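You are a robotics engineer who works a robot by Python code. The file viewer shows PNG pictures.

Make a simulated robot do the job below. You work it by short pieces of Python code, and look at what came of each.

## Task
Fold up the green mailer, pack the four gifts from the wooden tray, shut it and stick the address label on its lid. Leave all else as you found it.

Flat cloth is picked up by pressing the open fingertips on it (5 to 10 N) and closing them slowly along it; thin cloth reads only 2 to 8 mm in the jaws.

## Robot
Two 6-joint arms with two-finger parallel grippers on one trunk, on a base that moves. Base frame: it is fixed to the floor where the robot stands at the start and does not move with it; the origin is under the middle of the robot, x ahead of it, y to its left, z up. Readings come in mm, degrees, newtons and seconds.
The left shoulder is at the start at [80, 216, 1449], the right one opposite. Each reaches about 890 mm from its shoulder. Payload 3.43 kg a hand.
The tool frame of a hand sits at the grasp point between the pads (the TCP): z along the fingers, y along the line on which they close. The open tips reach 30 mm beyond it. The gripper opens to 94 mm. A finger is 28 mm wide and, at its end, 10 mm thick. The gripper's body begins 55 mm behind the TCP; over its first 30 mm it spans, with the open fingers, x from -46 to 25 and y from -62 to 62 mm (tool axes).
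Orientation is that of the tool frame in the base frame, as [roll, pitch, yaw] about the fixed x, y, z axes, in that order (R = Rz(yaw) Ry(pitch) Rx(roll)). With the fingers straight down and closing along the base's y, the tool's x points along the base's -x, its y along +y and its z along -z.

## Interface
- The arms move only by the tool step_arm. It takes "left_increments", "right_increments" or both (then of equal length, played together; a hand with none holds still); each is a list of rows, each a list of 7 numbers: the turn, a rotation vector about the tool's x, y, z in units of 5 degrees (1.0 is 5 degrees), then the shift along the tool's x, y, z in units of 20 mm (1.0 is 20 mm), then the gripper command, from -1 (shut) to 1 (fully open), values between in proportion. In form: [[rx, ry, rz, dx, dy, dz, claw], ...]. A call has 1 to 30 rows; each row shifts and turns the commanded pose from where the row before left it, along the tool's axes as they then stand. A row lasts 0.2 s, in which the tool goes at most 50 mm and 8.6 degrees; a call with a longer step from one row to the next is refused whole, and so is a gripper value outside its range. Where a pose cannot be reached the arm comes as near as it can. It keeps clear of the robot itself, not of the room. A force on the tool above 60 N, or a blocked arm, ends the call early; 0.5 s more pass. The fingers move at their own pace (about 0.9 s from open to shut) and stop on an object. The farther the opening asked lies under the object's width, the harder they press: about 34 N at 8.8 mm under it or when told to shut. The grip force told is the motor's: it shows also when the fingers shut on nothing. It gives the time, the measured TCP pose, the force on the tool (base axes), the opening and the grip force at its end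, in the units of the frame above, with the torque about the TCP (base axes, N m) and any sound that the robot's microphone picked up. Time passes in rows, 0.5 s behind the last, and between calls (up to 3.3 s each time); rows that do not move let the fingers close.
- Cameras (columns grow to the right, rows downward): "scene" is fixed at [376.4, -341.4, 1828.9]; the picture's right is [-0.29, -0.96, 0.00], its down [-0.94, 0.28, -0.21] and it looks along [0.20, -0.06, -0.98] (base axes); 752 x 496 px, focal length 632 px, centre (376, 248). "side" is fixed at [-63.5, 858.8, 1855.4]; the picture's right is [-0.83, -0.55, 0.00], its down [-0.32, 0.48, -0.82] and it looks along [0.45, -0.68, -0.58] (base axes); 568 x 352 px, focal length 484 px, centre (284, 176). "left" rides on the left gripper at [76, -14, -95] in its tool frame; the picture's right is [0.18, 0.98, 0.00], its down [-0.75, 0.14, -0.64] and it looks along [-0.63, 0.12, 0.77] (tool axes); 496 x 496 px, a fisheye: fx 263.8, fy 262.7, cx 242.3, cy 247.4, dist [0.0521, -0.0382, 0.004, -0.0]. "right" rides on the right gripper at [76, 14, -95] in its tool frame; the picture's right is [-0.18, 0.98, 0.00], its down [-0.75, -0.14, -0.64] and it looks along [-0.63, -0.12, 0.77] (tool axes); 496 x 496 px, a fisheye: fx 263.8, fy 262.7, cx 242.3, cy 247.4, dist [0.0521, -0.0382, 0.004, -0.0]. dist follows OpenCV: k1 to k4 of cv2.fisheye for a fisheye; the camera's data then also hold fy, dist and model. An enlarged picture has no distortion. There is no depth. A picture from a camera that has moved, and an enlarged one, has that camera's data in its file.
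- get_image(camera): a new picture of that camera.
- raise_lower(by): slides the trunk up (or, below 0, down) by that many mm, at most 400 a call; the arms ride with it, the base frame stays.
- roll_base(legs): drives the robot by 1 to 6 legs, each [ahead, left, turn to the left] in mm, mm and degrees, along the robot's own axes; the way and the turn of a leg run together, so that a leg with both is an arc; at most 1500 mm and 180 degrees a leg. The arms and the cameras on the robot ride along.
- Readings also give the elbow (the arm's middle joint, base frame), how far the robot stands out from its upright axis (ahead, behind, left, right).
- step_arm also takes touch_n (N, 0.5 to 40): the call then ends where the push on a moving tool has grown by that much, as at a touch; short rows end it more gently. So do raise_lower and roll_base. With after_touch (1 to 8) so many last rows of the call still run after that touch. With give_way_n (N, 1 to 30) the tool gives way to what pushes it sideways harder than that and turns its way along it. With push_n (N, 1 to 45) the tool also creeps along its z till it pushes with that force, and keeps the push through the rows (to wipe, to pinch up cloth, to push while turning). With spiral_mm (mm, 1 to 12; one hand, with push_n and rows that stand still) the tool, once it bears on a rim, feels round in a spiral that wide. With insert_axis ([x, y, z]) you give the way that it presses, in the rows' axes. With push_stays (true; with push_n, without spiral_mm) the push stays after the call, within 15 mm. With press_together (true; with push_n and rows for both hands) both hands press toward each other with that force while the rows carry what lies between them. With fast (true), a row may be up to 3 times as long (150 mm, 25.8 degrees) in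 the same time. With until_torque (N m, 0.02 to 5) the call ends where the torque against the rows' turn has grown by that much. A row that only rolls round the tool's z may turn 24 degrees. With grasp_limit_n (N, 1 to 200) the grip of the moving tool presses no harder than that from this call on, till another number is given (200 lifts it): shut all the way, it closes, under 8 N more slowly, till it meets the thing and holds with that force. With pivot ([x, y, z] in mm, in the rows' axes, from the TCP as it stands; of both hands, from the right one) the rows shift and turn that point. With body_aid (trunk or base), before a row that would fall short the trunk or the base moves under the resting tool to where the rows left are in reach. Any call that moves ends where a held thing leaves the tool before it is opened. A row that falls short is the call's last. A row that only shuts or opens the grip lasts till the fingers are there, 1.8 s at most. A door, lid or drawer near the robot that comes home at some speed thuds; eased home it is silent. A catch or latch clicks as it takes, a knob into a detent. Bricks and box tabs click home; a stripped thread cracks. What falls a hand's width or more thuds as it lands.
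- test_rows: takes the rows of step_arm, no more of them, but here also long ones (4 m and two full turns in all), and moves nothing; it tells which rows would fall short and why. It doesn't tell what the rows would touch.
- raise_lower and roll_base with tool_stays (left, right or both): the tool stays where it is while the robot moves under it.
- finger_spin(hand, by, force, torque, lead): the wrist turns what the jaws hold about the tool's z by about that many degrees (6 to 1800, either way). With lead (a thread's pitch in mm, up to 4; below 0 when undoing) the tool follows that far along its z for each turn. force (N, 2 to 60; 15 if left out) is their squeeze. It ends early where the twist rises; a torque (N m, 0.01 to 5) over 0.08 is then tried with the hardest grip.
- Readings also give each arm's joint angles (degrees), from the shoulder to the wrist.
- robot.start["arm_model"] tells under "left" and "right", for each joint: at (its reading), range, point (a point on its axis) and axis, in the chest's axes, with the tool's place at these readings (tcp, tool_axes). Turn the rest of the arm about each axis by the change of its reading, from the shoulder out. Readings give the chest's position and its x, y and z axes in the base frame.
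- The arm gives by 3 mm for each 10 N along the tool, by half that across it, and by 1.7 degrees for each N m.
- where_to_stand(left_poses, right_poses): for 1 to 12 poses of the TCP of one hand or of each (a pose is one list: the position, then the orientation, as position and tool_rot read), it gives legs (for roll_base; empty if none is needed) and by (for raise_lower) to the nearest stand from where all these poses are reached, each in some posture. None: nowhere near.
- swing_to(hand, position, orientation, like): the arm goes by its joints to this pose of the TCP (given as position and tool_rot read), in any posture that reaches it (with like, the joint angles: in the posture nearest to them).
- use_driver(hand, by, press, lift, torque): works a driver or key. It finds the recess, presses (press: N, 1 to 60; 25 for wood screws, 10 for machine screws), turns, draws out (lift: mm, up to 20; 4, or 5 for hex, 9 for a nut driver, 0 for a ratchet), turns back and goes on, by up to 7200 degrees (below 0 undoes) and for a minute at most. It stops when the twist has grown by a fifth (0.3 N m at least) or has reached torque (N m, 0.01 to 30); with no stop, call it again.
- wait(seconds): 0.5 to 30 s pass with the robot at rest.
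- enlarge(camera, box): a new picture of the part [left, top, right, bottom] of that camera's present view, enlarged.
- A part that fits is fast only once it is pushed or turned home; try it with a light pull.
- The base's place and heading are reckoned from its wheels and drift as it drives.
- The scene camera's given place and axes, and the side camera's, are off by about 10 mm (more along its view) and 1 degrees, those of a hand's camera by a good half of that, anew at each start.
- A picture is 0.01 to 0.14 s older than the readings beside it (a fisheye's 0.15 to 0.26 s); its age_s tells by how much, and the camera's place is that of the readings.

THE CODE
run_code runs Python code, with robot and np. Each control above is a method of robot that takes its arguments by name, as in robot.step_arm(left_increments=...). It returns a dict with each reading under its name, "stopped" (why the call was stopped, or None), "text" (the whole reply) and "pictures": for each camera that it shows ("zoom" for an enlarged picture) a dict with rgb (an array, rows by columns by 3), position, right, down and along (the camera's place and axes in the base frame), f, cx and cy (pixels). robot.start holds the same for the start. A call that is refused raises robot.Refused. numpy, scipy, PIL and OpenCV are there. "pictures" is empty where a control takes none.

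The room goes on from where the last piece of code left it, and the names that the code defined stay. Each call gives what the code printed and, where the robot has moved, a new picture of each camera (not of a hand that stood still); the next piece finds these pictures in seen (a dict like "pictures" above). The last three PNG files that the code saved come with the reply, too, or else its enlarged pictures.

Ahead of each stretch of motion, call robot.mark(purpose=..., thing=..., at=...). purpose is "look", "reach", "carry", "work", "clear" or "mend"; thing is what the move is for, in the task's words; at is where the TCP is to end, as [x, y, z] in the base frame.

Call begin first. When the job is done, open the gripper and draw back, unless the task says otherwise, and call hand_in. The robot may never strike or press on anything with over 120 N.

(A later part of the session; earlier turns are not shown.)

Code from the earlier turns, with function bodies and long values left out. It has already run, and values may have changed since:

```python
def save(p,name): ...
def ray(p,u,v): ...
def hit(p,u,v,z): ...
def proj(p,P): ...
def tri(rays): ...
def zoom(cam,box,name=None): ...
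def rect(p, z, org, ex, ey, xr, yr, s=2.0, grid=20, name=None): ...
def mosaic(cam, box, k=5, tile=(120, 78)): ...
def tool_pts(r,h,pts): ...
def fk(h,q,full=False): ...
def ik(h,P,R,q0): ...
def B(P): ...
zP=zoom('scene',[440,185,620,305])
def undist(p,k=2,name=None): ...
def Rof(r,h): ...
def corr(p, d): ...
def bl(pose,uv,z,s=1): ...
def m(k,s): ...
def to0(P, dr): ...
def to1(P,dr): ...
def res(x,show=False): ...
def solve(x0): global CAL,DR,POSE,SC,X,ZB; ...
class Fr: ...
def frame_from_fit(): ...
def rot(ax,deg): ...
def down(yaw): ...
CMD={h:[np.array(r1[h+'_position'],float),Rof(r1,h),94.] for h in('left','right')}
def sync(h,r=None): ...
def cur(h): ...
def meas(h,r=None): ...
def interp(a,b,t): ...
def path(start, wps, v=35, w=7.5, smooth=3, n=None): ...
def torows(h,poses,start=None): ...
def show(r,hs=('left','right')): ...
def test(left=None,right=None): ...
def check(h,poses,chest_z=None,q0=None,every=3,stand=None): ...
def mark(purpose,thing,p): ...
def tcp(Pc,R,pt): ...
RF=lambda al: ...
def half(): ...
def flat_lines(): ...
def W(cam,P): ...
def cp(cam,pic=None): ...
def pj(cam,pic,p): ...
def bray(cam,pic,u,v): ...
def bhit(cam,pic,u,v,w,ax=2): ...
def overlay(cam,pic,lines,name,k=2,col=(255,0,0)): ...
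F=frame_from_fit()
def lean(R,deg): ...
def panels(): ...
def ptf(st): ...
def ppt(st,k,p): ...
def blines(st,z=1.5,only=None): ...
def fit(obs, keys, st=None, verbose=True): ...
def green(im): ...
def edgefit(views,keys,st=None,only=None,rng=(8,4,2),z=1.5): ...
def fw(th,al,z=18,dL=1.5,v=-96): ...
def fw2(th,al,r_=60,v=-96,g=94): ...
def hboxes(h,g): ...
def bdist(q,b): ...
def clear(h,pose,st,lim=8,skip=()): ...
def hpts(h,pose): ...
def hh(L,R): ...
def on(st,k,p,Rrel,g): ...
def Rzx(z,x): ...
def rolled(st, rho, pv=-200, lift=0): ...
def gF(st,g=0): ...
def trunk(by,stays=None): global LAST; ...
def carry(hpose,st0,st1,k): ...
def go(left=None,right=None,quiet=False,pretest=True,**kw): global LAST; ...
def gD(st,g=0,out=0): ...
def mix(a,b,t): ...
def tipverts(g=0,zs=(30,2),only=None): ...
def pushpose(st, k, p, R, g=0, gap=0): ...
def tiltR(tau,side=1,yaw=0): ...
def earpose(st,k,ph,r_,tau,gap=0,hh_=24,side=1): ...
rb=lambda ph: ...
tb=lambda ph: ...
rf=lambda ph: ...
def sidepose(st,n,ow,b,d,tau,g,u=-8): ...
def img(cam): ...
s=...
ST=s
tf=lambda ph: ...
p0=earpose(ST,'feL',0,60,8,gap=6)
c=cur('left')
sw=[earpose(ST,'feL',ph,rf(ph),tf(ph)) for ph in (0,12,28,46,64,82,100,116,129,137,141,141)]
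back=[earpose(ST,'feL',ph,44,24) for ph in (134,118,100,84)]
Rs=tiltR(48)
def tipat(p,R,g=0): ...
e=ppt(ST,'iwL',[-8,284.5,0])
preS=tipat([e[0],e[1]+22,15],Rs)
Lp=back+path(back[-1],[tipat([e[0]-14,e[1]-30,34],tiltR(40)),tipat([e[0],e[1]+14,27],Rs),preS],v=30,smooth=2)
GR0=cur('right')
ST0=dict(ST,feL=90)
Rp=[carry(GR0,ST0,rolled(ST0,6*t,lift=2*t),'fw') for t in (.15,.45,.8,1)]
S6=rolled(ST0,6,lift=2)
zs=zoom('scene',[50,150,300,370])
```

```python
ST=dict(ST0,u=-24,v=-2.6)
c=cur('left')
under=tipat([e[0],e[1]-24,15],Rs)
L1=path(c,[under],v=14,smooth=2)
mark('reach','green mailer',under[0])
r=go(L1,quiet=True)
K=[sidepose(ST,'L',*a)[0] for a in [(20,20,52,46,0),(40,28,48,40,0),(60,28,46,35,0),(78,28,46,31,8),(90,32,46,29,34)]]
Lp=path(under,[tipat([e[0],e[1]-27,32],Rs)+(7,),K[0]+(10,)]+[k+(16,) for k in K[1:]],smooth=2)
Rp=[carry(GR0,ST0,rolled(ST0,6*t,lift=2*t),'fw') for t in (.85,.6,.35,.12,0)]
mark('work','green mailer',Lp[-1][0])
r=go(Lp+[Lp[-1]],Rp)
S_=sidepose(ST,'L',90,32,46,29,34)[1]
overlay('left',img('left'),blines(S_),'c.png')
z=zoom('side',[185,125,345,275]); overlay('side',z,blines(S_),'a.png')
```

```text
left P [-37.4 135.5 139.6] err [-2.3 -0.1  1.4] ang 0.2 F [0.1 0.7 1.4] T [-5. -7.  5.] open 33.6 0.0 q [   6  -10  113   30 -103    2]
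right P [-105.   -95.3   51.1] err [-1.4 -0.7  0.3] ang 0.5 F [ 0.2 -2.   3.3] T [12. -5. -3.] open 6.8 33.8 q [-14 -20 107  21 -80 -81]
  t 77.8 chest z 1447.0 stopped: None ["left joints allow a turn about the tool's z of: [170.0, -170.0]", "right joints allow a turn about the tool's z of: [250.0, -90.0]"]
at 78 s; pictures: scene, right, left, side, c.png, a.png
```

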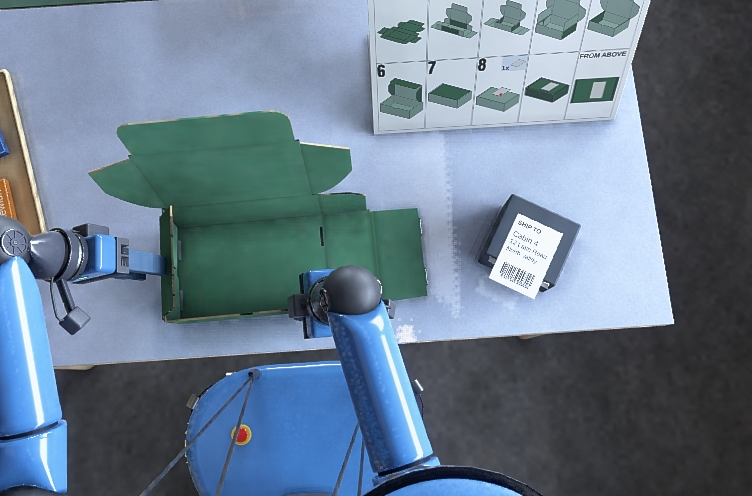

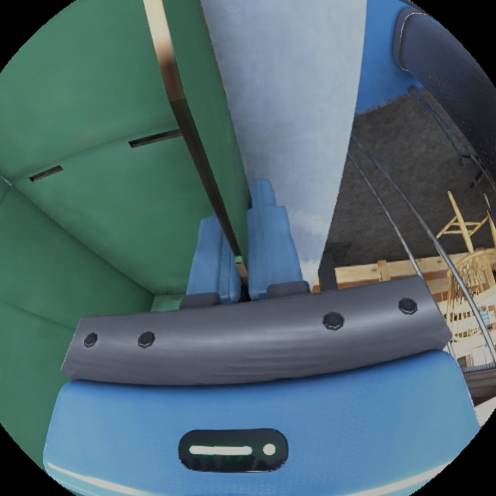

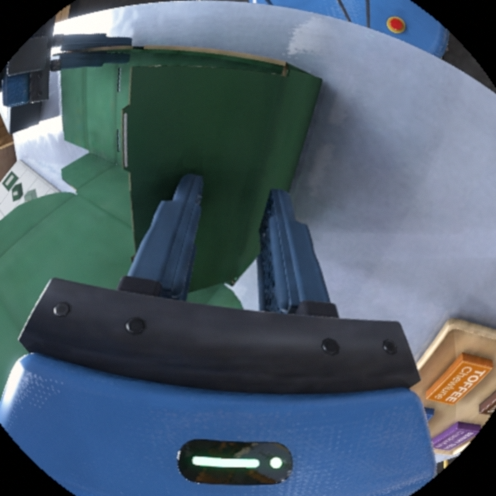

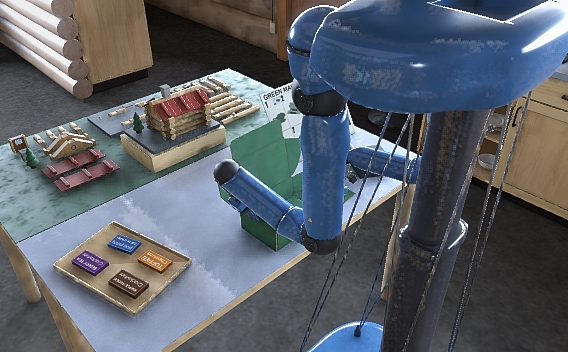

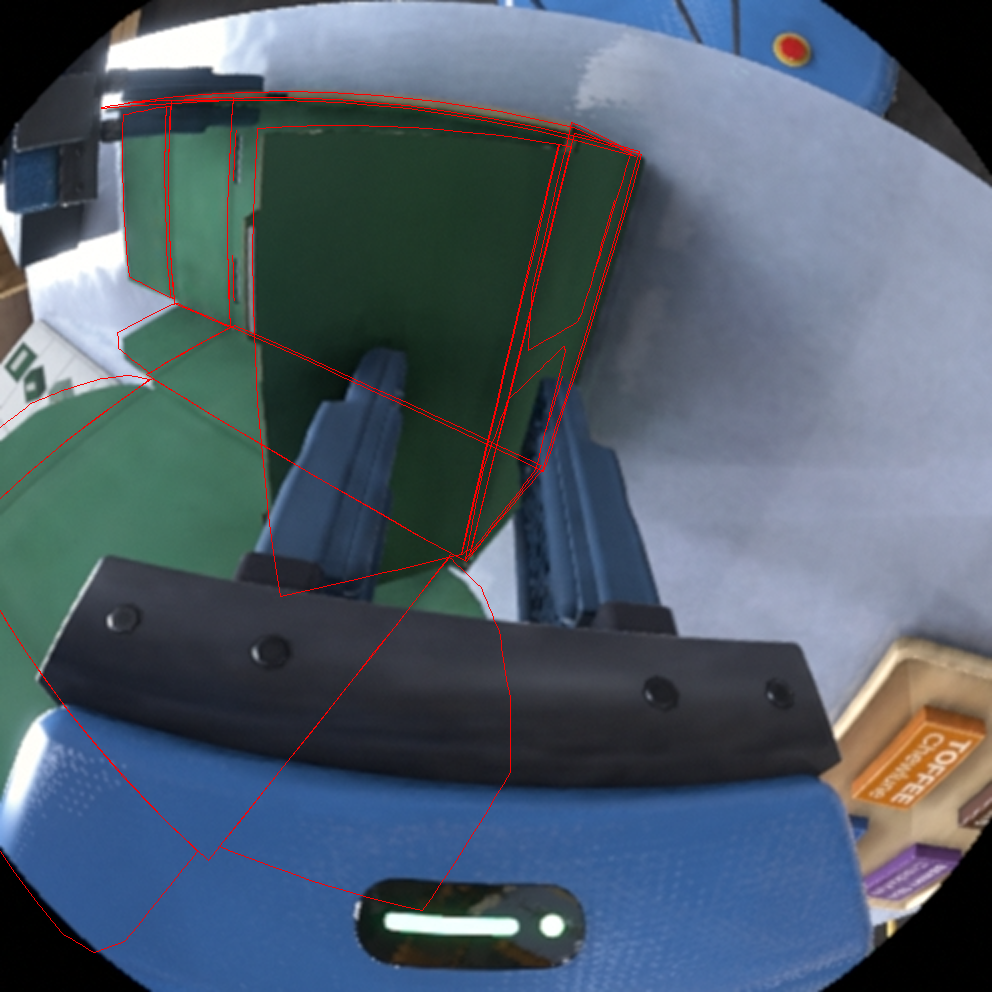

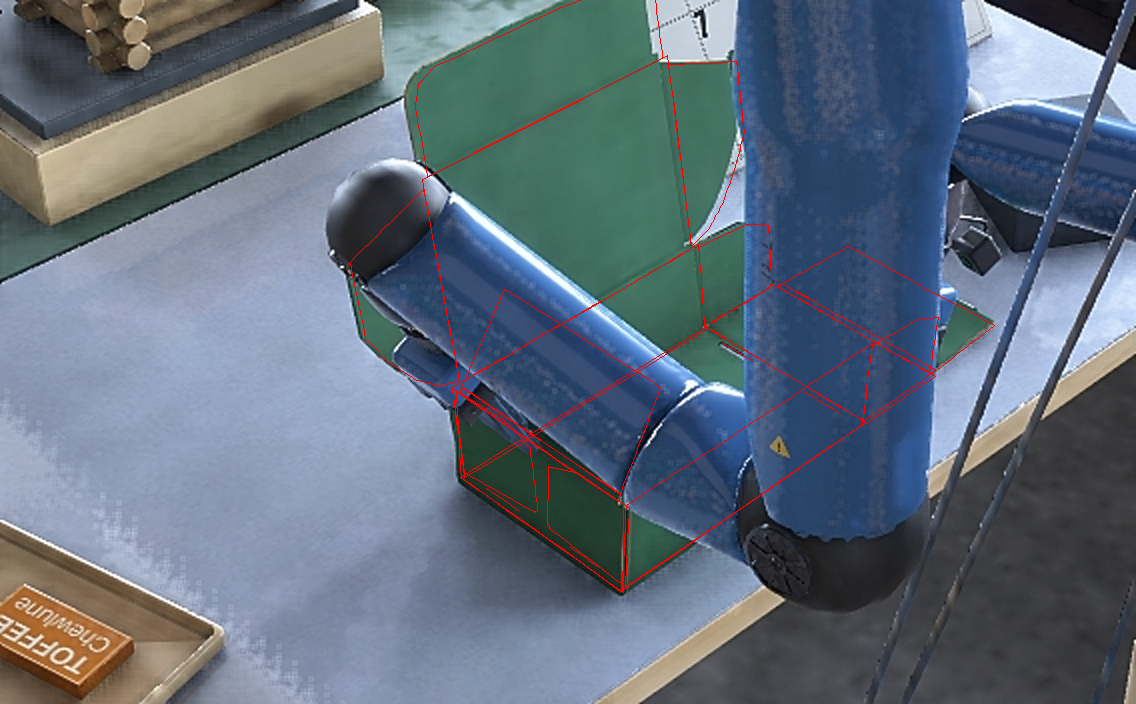

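```python
K=[sidepose(ST,'L',*a)[0] for a in [(90,45,46,27,56),(90,66,45,23,60),(90,88,44,18,57),(90,110,46,12,53),(90,130,54,5,50)]]
Lp=path(cur('left'),[k+(9,) for k in K],smooth=2)
mark('work','green mailer',Lp[-1][0])
r=go(Lp+[Lp[-1]])
S_=sidepose(ST,'L',90,130,54,5,50)[1]
overlay('left',img('left'),blines(S_),'c.png')
zs=zoom('scene',[110,170,290,350],'a.png')
```

```text
left P [-36.5 102.5  78.9] err [-2.1  0.5  2.7] ang 0.3 F [ 0.7 -0.7  1.4] T [-9. -0.  1.] open 50.4 1.0 q [-16  -8 105   5 -95  18]
right P [-105.1  -95.4   51.1] err [-1.4 -0.8  0.3] ang 0.3 F [-1.5 -1.   2.4] T [  0.   0. -14.] open 6.8 34.2 q [-14 -20 107  21 -80 -81]
  t 80.7 chest z 1448.7 stopped: None ["left joints allow a turn about the tool's z of: [190.0, -150.0]"]
at 81 s; pictures: scene, left, side, c.png, a.png
```

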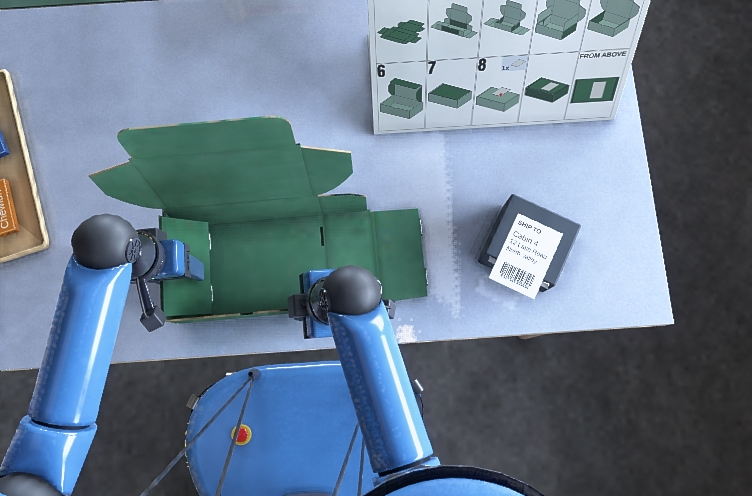

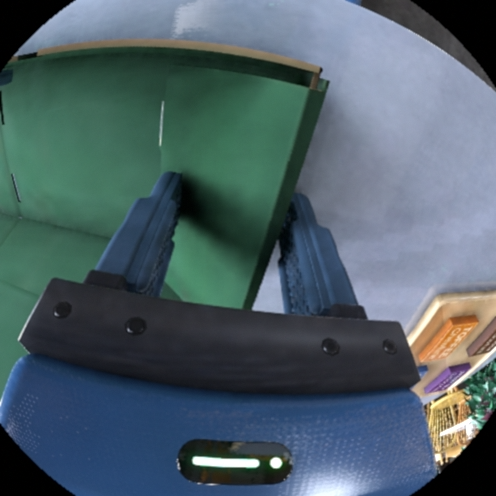

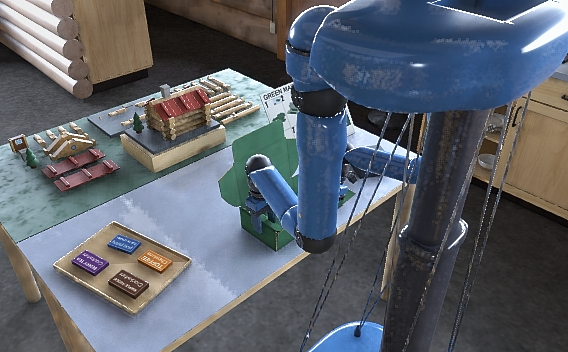

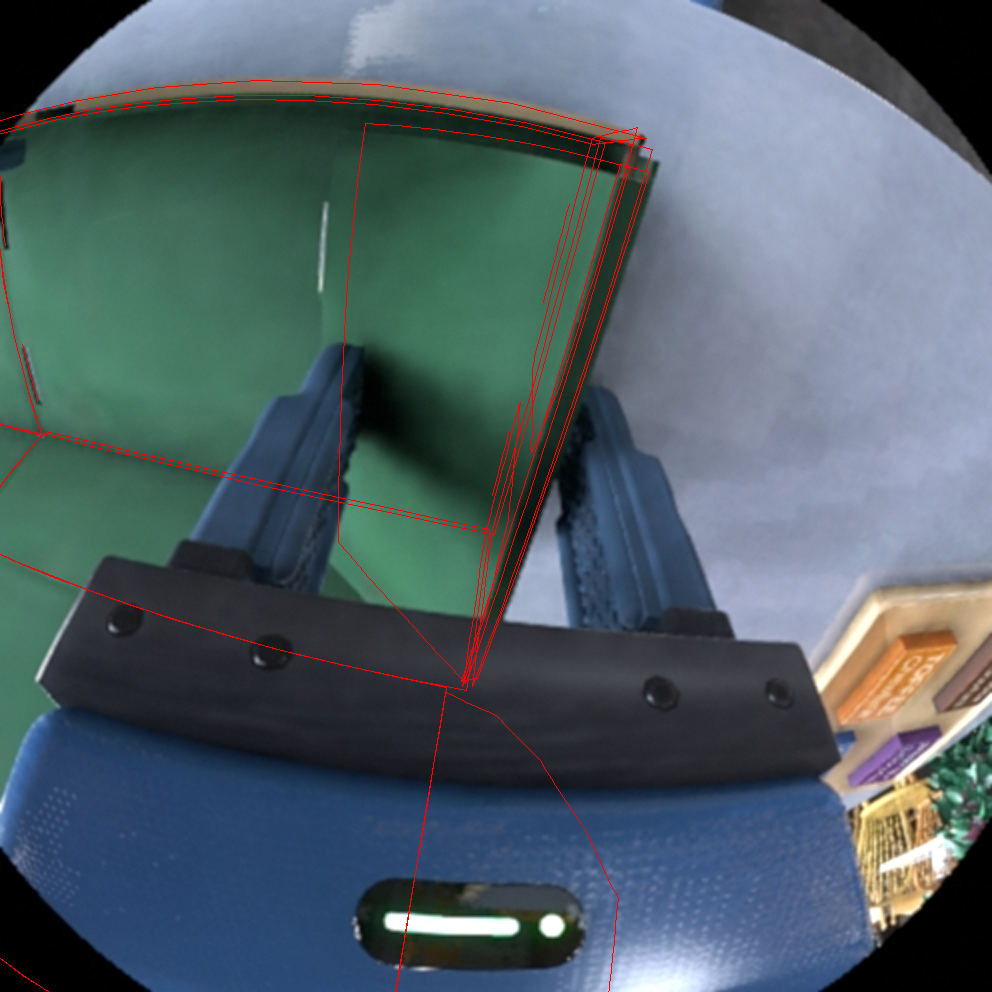

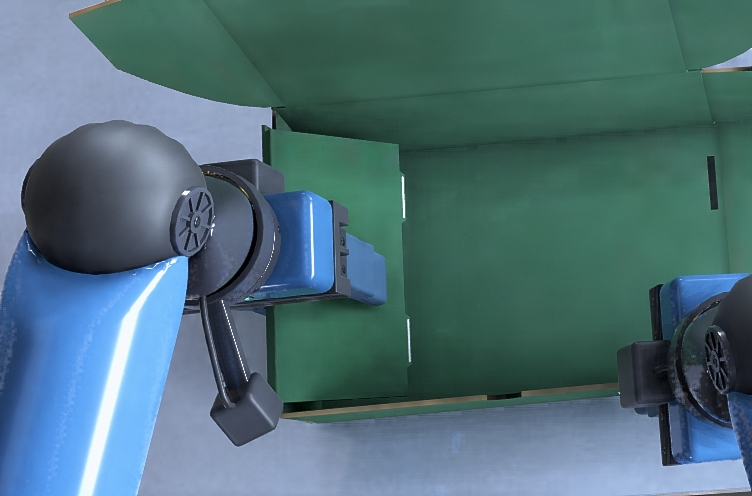

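```python
K=[sidepose(ST,'L',*a)[0] for a in [(90,142,57,3,46),(90,156,56,1,33),(90,170,55,0,20),(90,179,55,0,10)]]
Lp=path(cur('left'),[k+(4,) for k in K],smooth=2)
mark('work','green mailer',Lp[-1][0])
r=go(Lp+[(Lp[-1][0],Lp[-1][1],0)]*3)
print(r['text'])
zoom('left',[150,40,350,320],'a.png')
zs=zoom('scene',[110,170,290,350],'b.png')
```

```text
left P [-35.  118.   61.3] err [-0.2 -0.7  6.7] ang 0.4 F [-3.5 -1.9 14.3] T [-26.  -8.   1.] open 14.2 28.8 q [-16  -8 101   0 -93  18]
right P [-105.5  -95.3   51. ] err [-1.9 -0.7  0.2] ang 0.4 F [1.7 0.6 2.3] T [ -2. -11. -14.] open 6.8 34.3 q [-14 -20 107  21 -80 -81]
  t 83.6 chest z 1447.3 stopped: None ["left joints allow a turn about the tool's z of: [190.0, -150.0]"]
time_s: 83.6
left_position: [633.0, -70.0, 861.3]
left_tool_rot: [-179.6, 0.1, 168.5]
left_force: [-3.8, -1.1, 14.3]
left_mean force: [-3.36, -1.63, 15.62]
left_wrist_torque: [-0.27, -0.02, 0.01]
left_opening: 14.2
left_grasp_force: 28.8
left_joint angles: [-16.2, -7.7, 0.0, 101.0, 0.4, -93.2, 17.6]
left_elbow: [351.6, 87.5, 1084.6]
right_position: [517.0, -262.4, 851.0]
right_tool_rot: [-176.7, 21.9, -100.0]
right_force: [1.8, 0.2, 2.3]
right_mean force: [1.77, 0.68, 2.37]
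right_wrist_torque: [-0.04, -0.1, -0.14]
right_opening: 6.8
right_grasp_force: 34.3
right_joint angles: [-13.8, -20.4, 0.0, 107.2, 21.1, -79.6, -80.9]
right_elbow: [179.7, -340.3, 1094.5]
left joints allow a turn about the tool's z of: [190.0, -150.0]
trunk travel left (down, up): [-782.0, 58.0]
robot x, y, heading: [238.6, -110.5, -12.7]
stands out: [421.0, 392.0, 352.0, 372.0]
chest position: [237.1, -112.1, 1447.3]
chest axes: [[0.9749, -0.2228, 0.0013], [0.2228, 0.9749, 0.0004], [-0.0013, -0.0001, 1.0]]
at 84 s; pictures: scene, left, side, a.png, b.png
```

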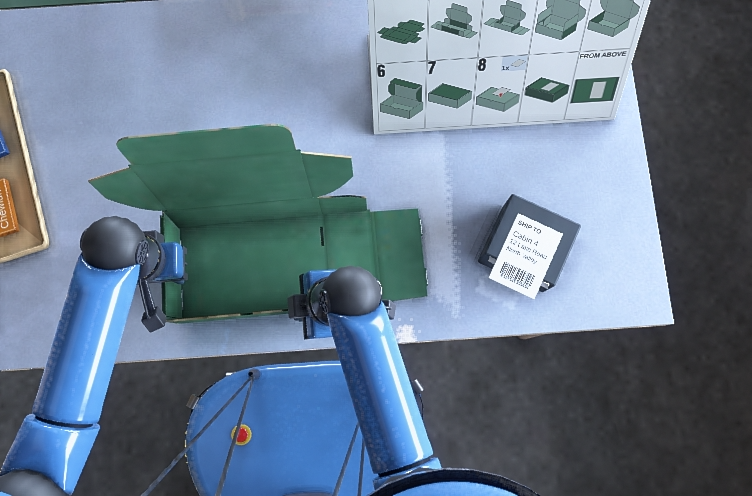

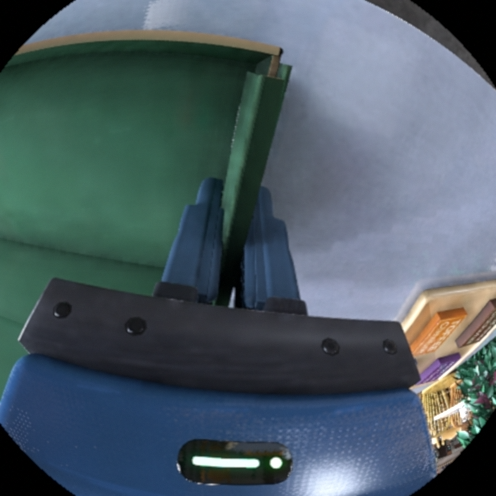

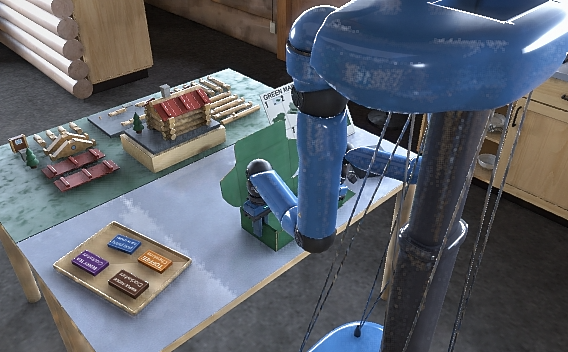

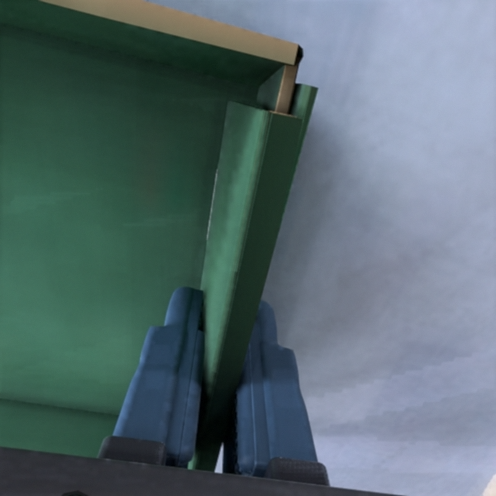

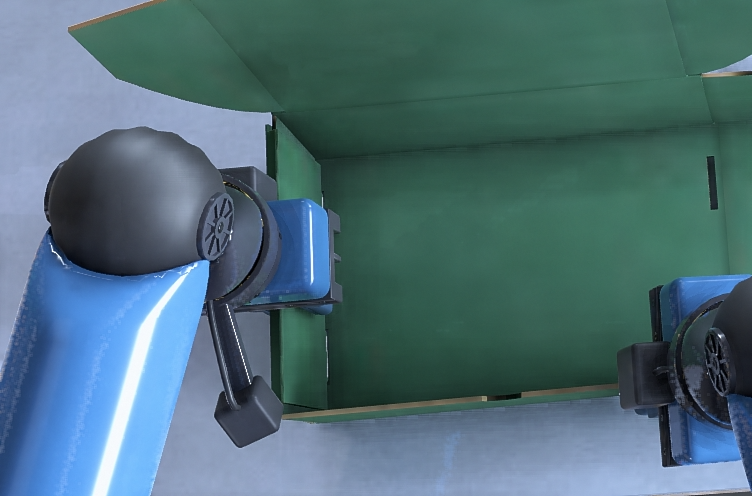

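```python
c=cur('left')
mark('work','green mailer',c[0]+[0,0,6])
r=go([(c[0]+[0,0,3],c[1],0)]+[(c[0]+[0,0,6],c[1],0)]*4)
zoom('left',[150,40,350,320],'a.png')
zs=zoom('scene',[130,190,250,330],'b.png')
```

```text
left P [-35.2 118.   61. ] err [-0.4 -0.8  0.4] ang 0.2 F [-0.  -0.3  0. ] T [ -2. -16.   4.] open 12.8 23.3 q [-17  -8 101   0 -94  18]
right P [-105.1  -95.2   51.1] err [-1.5 -0.6  0.3] ang 0.5 F [-0.7  0.2  2.2] T [  3. -12. -10.] open 6.8 34.4 q [-14 -20 107  21 -80 -81]
  t 85.3 chest z 1448.5 stopped: None ["left joints allow a turn about the tool's z of: [190.0, -150.0]"]
at 85 s; pictures: scene, side, a.png, b.png
```

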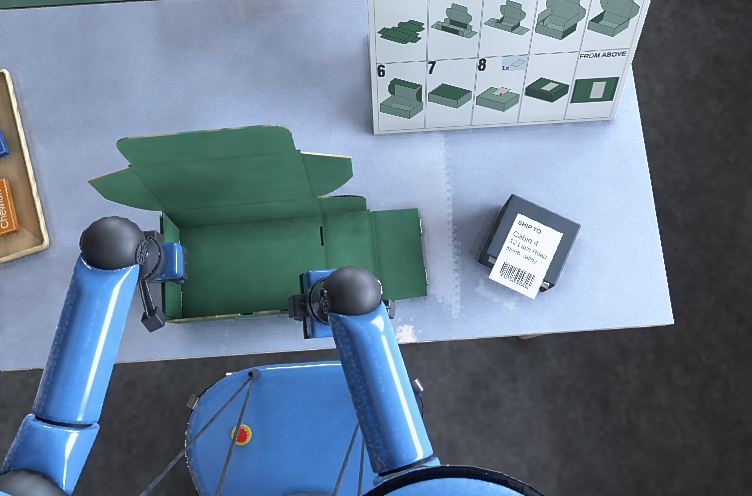

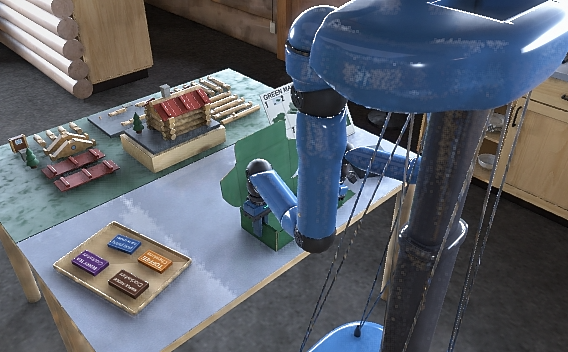

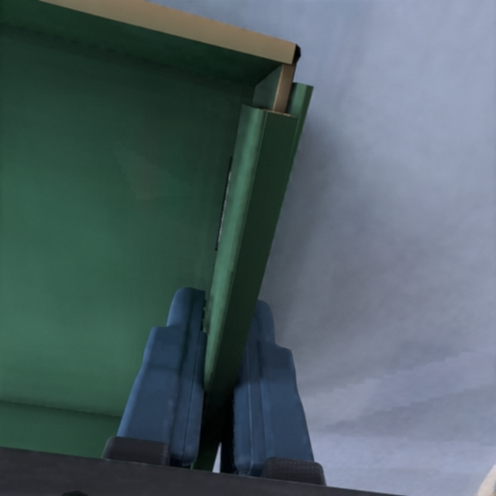

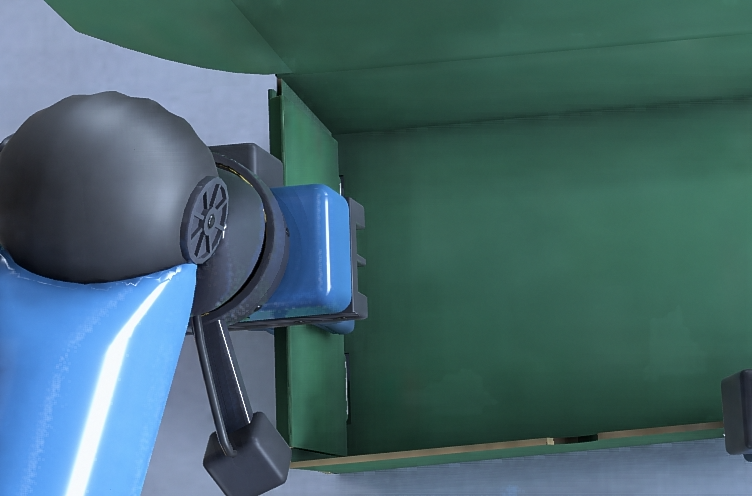

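```python
print(r['text'])
zoom('left',[215,95,275,195],'a.png')
zs=zoom('scene',[160,225,215,320],'b.png')
```

```text
time_s: 85.3
left_position: [632.8, -70.0, 861.0]
left_tool_rot: [179.8, 0.1, 168.6]
left_force: [-0.1, -0.3, 0.0]
left_mean force: [-0.04, -0.36, 0.33]
left_wrist_torque: [-0.05, -0.15, 0.04]
left_opening: 12.8
left_grasp_force: 23.3
left_joint angles: [-16.6, -7.7, 0.0, 101.2, -0.2, -93.5, 18.0]
left_elbow: [351.6, 87.5, 1084.6]
right_position: [517.4, -262.4, 851.1]
right_tool_rot: [-176.6, 22.1, -99.9]
right_force: [-0.6, 0.3, 2.2]
right_mean force: [-0.65, -0.38, 2.51]
right_wrist_torque: [0.0, -0.12, -0.1]
right_opening: 6.8
right_grasp_force: 34.4
right_joint angles: [-13.7, -20.5, 0.0, 107.3, 21.2, -79.7, -81.1]
right_elbow: [178.8, -340.4, 1096.8]
left joints allow a turn about the tool's z of: [190.0, -150.0]
trunk travel left (down, up): [-782.0, 58.0]
robot x, y, heading: [238.6, -110.5, -12.7]
stands out: [422.0, 392.0, 352.0, 372.0]
chest position: [239.5, -111.5, 1448.5]
chest axes: [[0.9748, -0.2229, 0.0001], [0.2229, 0.9748, 0.0], [-0.0001, 0.0001, 1.0]]
at 85 s; pictures: a.png, b.png
```

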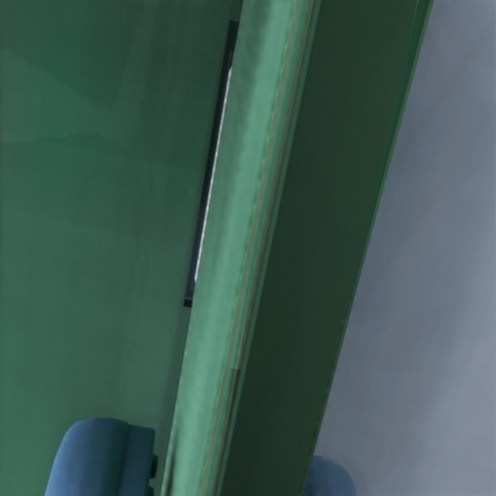

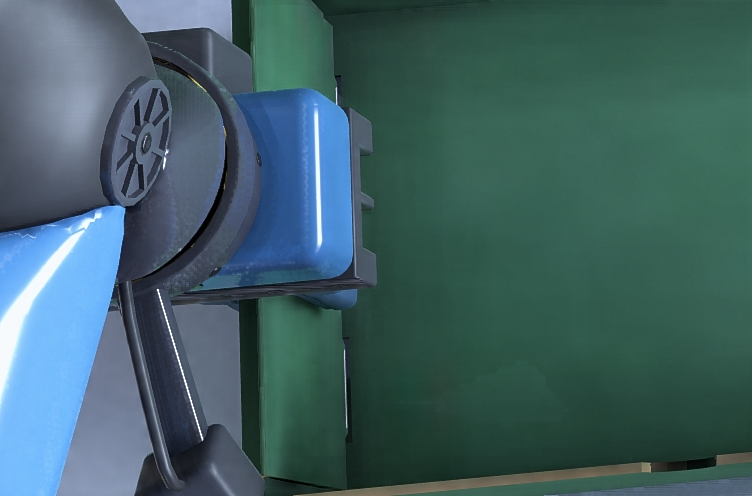

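```python
ST=dict(ST,owL=90,spL=90,iwL=90,beL=90,feL=90)
zs=zoom('scene',[50,80,440,375]); 
ST=edgefit([('scene',zs)],['u','v','yaw','bw','lid'],dict(ST,bw=85),only=['owR','iwR','tuck','dfR','dfL','beR','lid'],z=0)
PRT=np.array([bhit('scene',zP,*uv,75) for uv in[(304,38),(586,163),(481,419),(196,287)]]); print(PRT)
print('bottom',[bhit('scene',zP,*uv,0) for uv in[(160,318),(428,443)]])
LAB=F.iP(to1(X[32:].reshape(-1,3),DR)); print(LAB)
def obst_pts():
    c=PRT.mean(0); P=[]
    for a in np.linspace(0,1,14):
        for b in np.linspace(0,1,14):
            p=(PRT[0]*(1-a)+PRT[1]*a)*(1-b)+(PRT[3]*(1-a)+PRT[2]*a)*b
            for w in(20,50,77): P.append([p[0],p[1],w])
            q=(LAB[0]*(1-a)+LAB[1]*a)*(1-b)+(LAB[2]*(1-a)+LAB[3]*a)*b; P.append(q)
    return np.array(P)
OB=obst_pts()
def oclear(h,pose,OBp=None):
    q=((OB if OBp is None else OBp)-pose[0])@pose[1]; return round(min(bdist(q,b).min() for b in hboxes(h,pose[2]).values()))
sync('right'); CMD['right'][2]=0
c=cur('right')
p0=earpose(ST,'feR',0,60,8,gap=7,side=-1)
o=(c[0],c[1],30)
upp=(c[0]-np.array([0,0,0])-72*c[1][:,2],c[1],30)
Rp=path(o,[upp,(np.array([-140,-170,118.]),interp(c,p0,.6)[1],4),(p0[0]+[-4,0,30],p0[1],0),p0],v=28,smooth=2)
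for p in Rp: print(np.round(p[0]),round(p[2]),clear('right',p,ST,lim=7))
rf2=lambda ph: 60-min(ph,70)/70*8
sw=[earpose(ST,'feR',ph,rf2(ph),tf(ph),side=-1) for ph in (0,12,28,46,64,82,100,116,129,137,141,141)]
LM=(*meas('left'),14)
print([hh(LM,p) for p in sw]); test(right=[o]+Rp+sw)
```

```text
{'u': -23.23, 'v': -1.63, 'yaw': 1.59, 'bw': 85.85, 'lid': -3.2} n 191 med 0.46
[[  51.6 -430.4   75. ]
 [  -4.9 -531.3   75. ]
 [ -99.5 -479.2   75. ]
 [ -42.4 -379.    75. ]]
bottom [array([ -39.7, -377.2,    0. ]), array([ -97.7, -478.7,    0. ])]
[[  18.9 -434.7   77.7]
 [ -18.9 -500.6   77.5]
 [ -79.3 -378.4   76.5]
 [-117.4 -444.1   76.7]]
[-106. -100.   64.] 30 []
[-107. -111.   90.] 30 []
[-109. -121.  110.] 29 []
[-112. -128.  118.] 27 []
[-116. -135.  118.] 23 []
[-121. -141.  118.] 20 []
[-125. -148.  118.] 16 []
[-129. -154.  118.] 13 []
[-134. -160.  118.] 9 []
[-138. -167.  118.] 6 []
[-139. -172.  114.] 4 []
[-136. -176.  108.] 3 []
[-134. -181.  101.] 2 []
[-132. -185.   94.] 1 []
[-129. -189.   86.] 0 []
[-126. -191.   68.] 0 ['feR/F+ 7']
[-124. -191.   54.] 0 ['feR/F+ 5', 'feR/F- 5']
[226, 228, 227, 222, 212, 198, 185, 175, 167, 162, 160, 160]
30 rows; every row is in reach
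at 85 s; pictures: scene, side, 189_zoom.png
```

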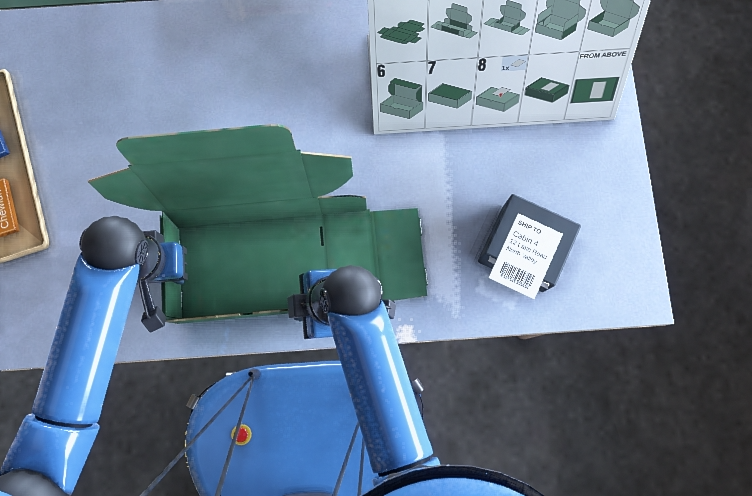

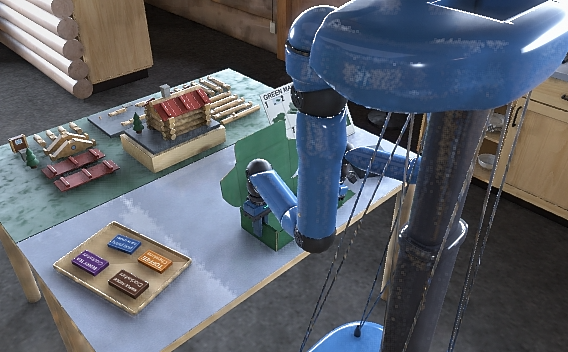

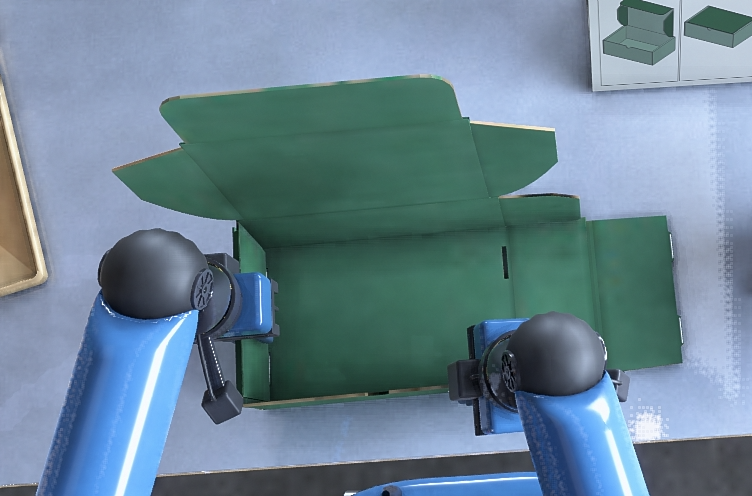

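```python
mark('clear','green mailer',upp[0])
r=go(right=[o]+Rp,quiet=True)
mark('work','green mailer',sw[-1][0])
r=go(right=sw)
overlay('right',img('right'),blines(dict(ST,feR=136)),'c.png')
zs=zoom('scene',[250,190,420,360]); overlay('scene',zs,blines(dict(ST,feR=136)),'a.png',k=1)
```

```text
left P [-35.1 118.2  61. ] err [-0.4 -0.5  0.4] ang 0.1 F [-0.1  3.   0.3] T [ -0.  -8. -12.] open 12.8 23.8 q [-16  -8 101   0 -94  18]
right P [ -56.2 -110.2   55. ] err [-0.1 -2.3 -0.3] ang 0.4 F [ 0.1 -1.9  0.5] T [-1. -1.  0.] open 0.1 26.4 q [ -7 -12 101  24 -87   4]
  t 92.5 chest z 1448.5 stopped: None ["right joints allow a turn about the tool's z of: [160.0, -170.0]"]
at 92 s; pictures: scene, right, side, c.png, a.png
```

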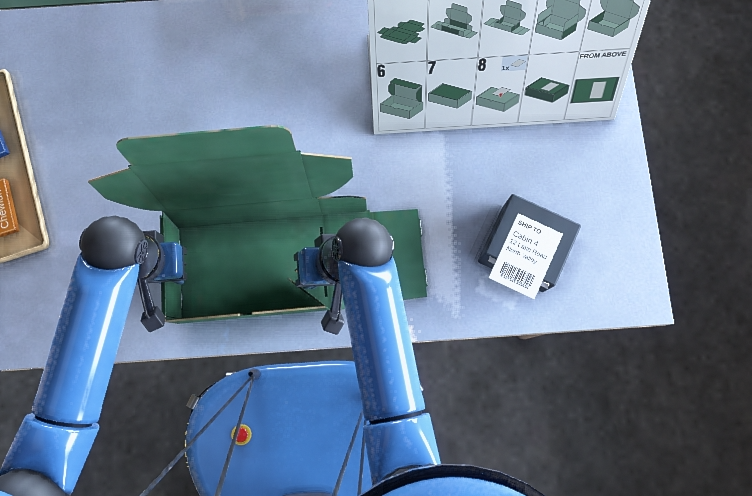

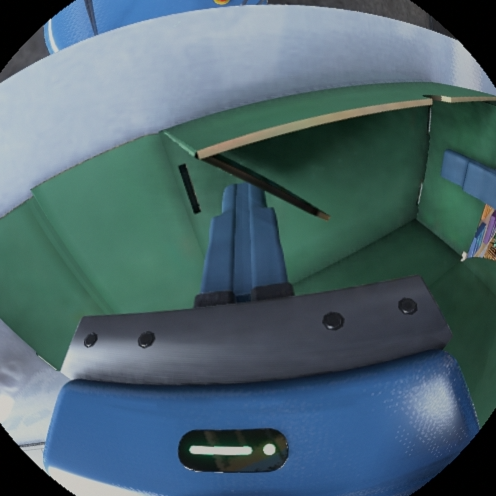

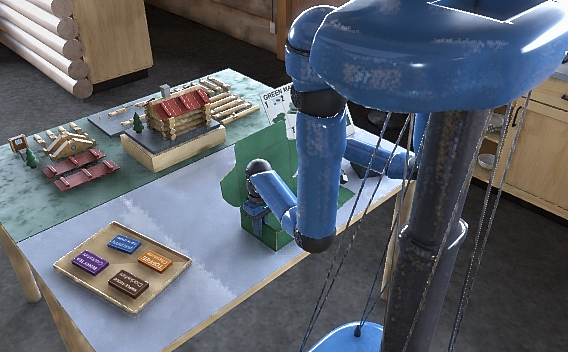

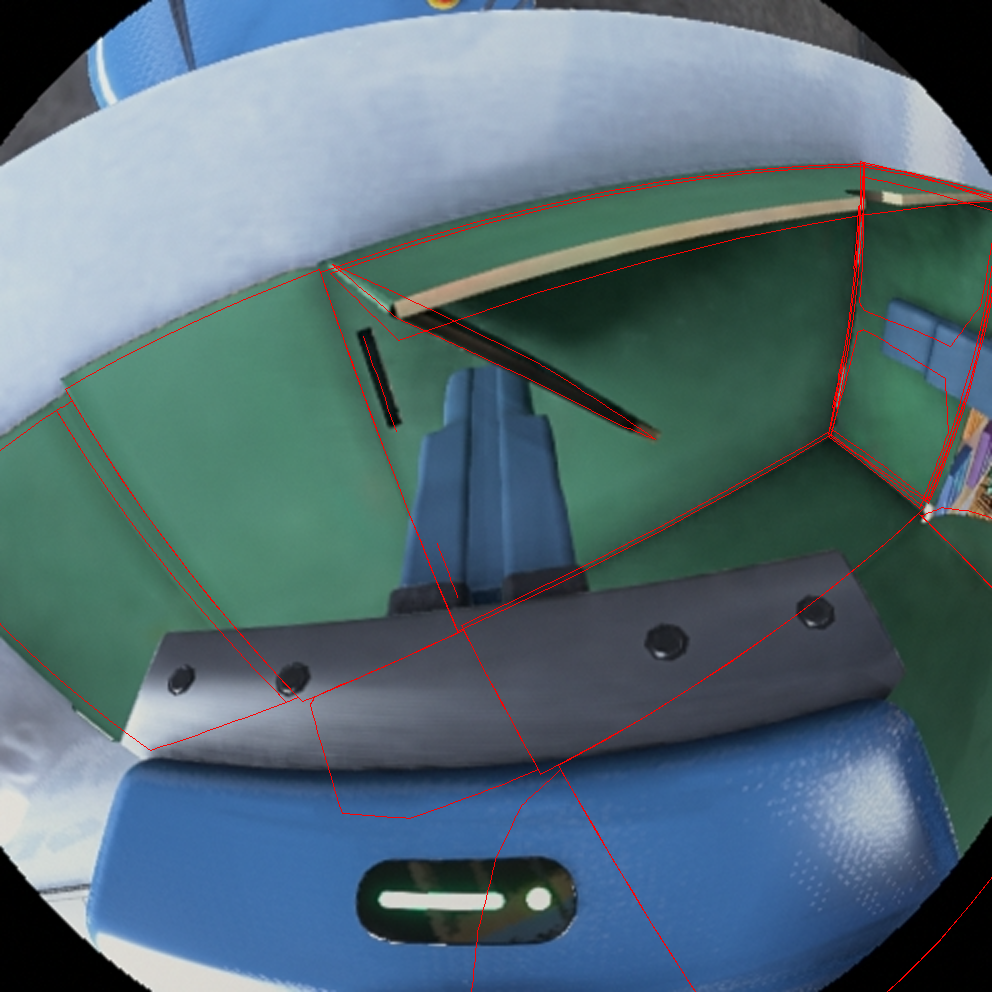

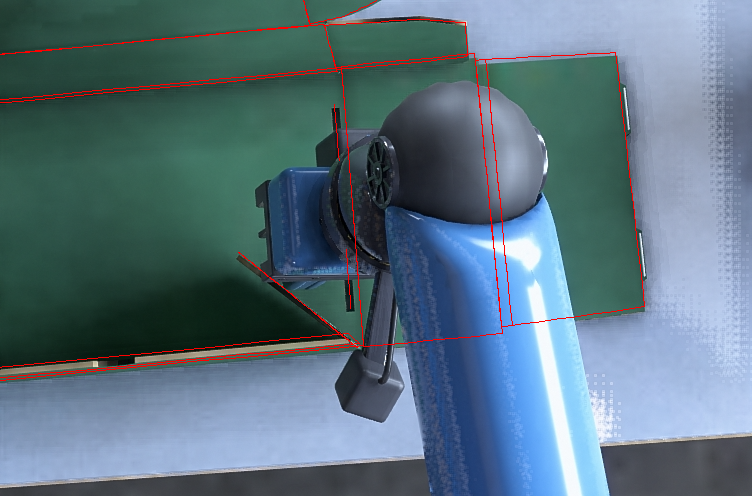

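```python
back=[earpose(ST,'feR',ph,52,24,side=-1) for ph in (134,118,100,84)]
p0=earpose(ST,'beR',0,66,38,gap=7,side=-1); print(p0[0])
Rp=back+path(back[-1],[(np.array([34,-246,56.]),tiltR(36,-1),0),(np.array([90,-246,52.]),p0[1],0),p0],v=30,smooth=2)
S_=dict(ST,feR=90)
for p in Rp[3:]: print(np.round(p[0]),clear('right',p,S_,lim=7),oclear('right',p))
rb2=lambda ph: 66-min(ph,80)/80*22
phs2=(0,10,24,40,57,74,91,107,121,133,140,143,143)
sw=[earpose(ST,'beR',ph,rb2(ph),tb(ph),side=-1) for ph in phs2]
for ph,p in zip(phs2,sw): print(ph,clear('right',p,dict(S_,beR=ph),lim=8,skip=[('beR','fF')]))
mark('work','green mailer',sw[-1][0])
r=go(right=Rp+sw)
overlay('right',img('right'),blines(dict(S_,beR=136)),'c.png')
zs=zoom('scene',[250,160,420,330]); overlay('scene',zs,blines(dict(S_,beR=136)),'a.png',k=1)
```

```text
[  90.  -205.3   47.3]
[ -51. -154.   56.] ['feR/f+ 7'] 150
[ -42. -165.   56.] [] 139
[ -23. -185.   56.] [] 115
[  -4. -205.   56.] [] 94
[  15. -226.   56.] [] 78
[  36. -241.   55.] [] 71
[  62. -246.   54.] [] 74
[  83. -239.   52.] [] 85
[  90. -219.   49.] [] 100
[  90. -205.   47.] ['beR/F+ 6'] 109
0 []
10 []
24 []
40 []
57 []
74 ['dfR/rear 2']
91 ['dfR/rear 5']
107 ['dfR/rear 7']
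121 ['dfR/rear 6']
133 ['lid/rear 7', 'dfR/rear 4']
140 ['lid/rear 4', 'dfR/rear 1']
143 ['lid/rear 3', 'dfR/rear 0']
143 ['lid/rear 3', 'dfR/rear 0']
left P [-34.5 119.1  61.2] err [0.2 0.4 0.6] ang 0.4 F [ 0.1  1.2 -0.2] T [ 2.  1. 19.] open 12.8 23.5 q [-16  -8 101   0 -94  18]
right P [  19.3 -111.7   54.9] err [-2.6 -1.4 -1. ] ang 0.5 F [ 0.  -1.8 -0.6] T [-6.  5. -3.] open 0.1 26.7 q [ -5   0  89  23 -88   4]
  t 97.7 chest z 1449.2 stopped: None ["right joints allow a turn about the tool's z of: [160.0, -170.0]"]
at 98 s; pictures: scene, right, side, c.png, a.png
```

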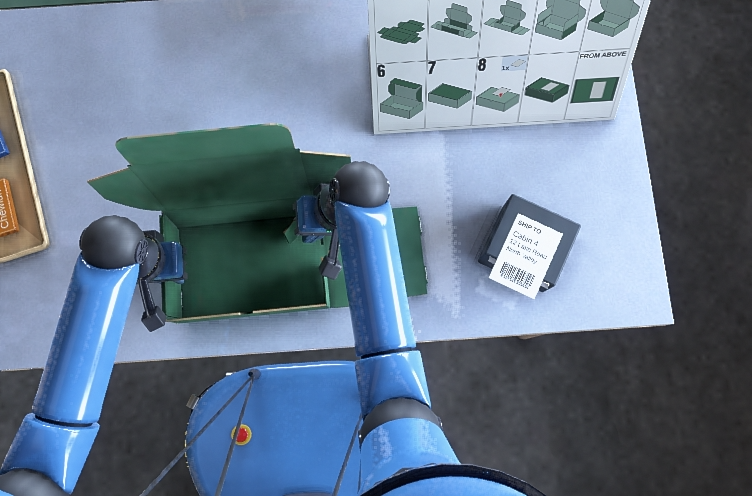

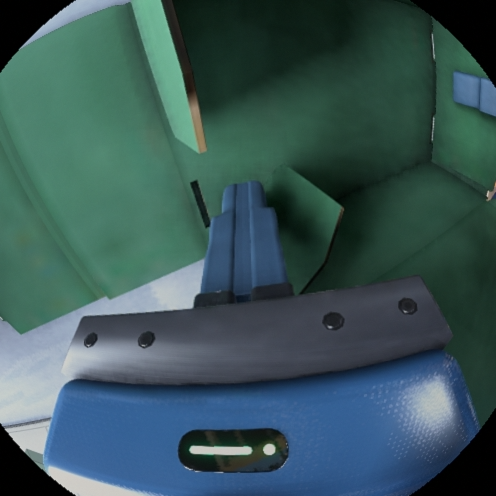

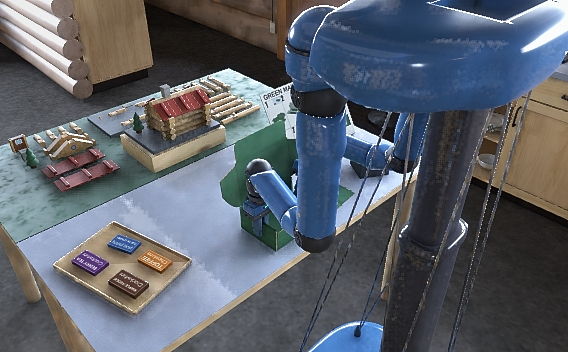

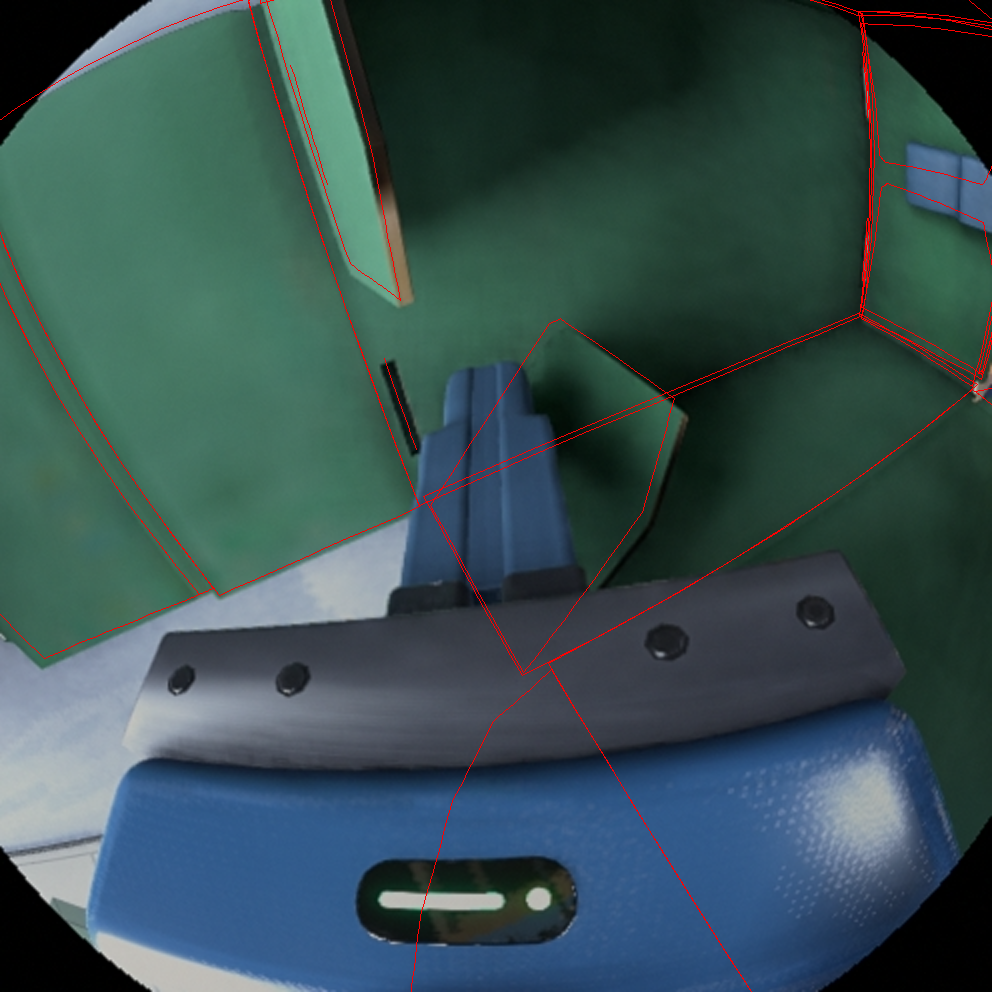

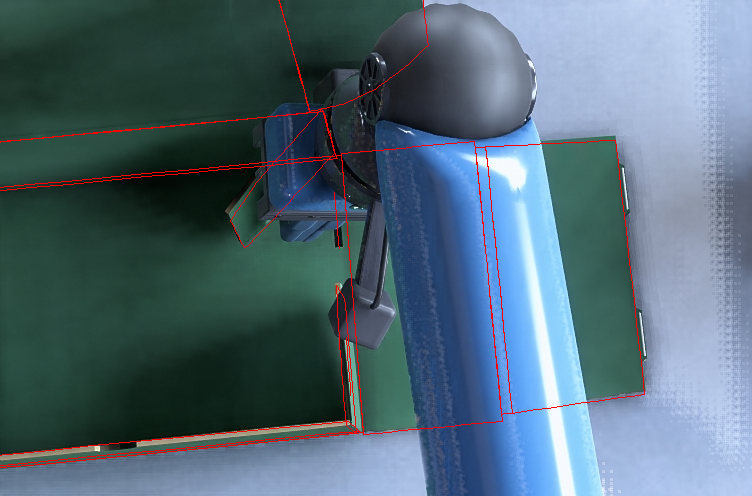

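```python
ST=dict(ST,feR=90,beR=92)
RsR=tiltR(46,-1)
for dv in(40,55,70,85):
    S_=dict(ST,v=ST['v']+dv); e=ppt(S_,'iwR',[-8,-284.5,0])
    print(dv,oclear('right',tipat([e[0],e[1]-20,17],RsR)),oclear('right',tipat([e[0],e[1]-14,28],RsR)))
DV=70
S1_=dict(ST,v=ST['v']+DV); e=ppt(S1_,'iwR',[-8,-284.5,0]); print(e)
preS=tipat([e[0],e[1]-20,17],RsR)
back=[earpose(ST,'beR',ph,44,25,side=-1) for ph in (134,118,100,84)]
Rp=back+path(back[-1],[tipat([e[0]+14,e[1]+14,34],tiltR(36,-1)),tipat([e[0],e[1]-14,28],RsR),preS],v=22,smooth=2)
sync('left'); CMD['left'][2]=0; GL0=cur('left'); ST0=dict(ST)
ts=[0,0,0,0,.05,.2,.42,.66,.86,.97,1,1]
sts=[dict(ST0,v=ST0['v']+DV*t,w=1.5*min(1,4*t)) for t in ts]
Lp=[carry(GL0,ST0,s,'base') for s in sts]
for i,p in enumerate(Rp): print(np.round(p[0]),clear('right',p,sts[min(i,len(sts)-1)],lim=7),oclear('right',p))
test(Lp,Rp)
```

```text
40 -8 1
55 -1 11
70 10 22
85 22 33
[ -23.3 -216.2    1.5]
[  19. -118.   56.] ['beR/f+ 4', 'beR/f- -4', 'beR/F+ -7', 'beR/F- -5', 'dfR/rear 4'] 186
[  17. -129.   56.] ['beR/f+ -6', 'beR/f- -4', 'beR/F+ -7', 'beR/F- 5', 'dfR/rear 6'] 175
[  18. -140.   56.] ['beR/f+ -3', 'beR/f- 5', 'beR/F+ 3', 'dfR/rear 6'] 165
[  21. -152.   56.] ['dfR/rear 4'] 156
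[  17. -161.   56.] [] 144
[   9. -180.   57.] [] 120
[   1. -199.   57.] [] 97
[  -8. -217.   57.] [] 73
[ -16. -236.   54.] [] 47
[ -21. -251.   44.] [] 21
[ -23. -258.   38.] [] 10
12 rows; every row is in reach
at 98 s; pictures: scene, side
```

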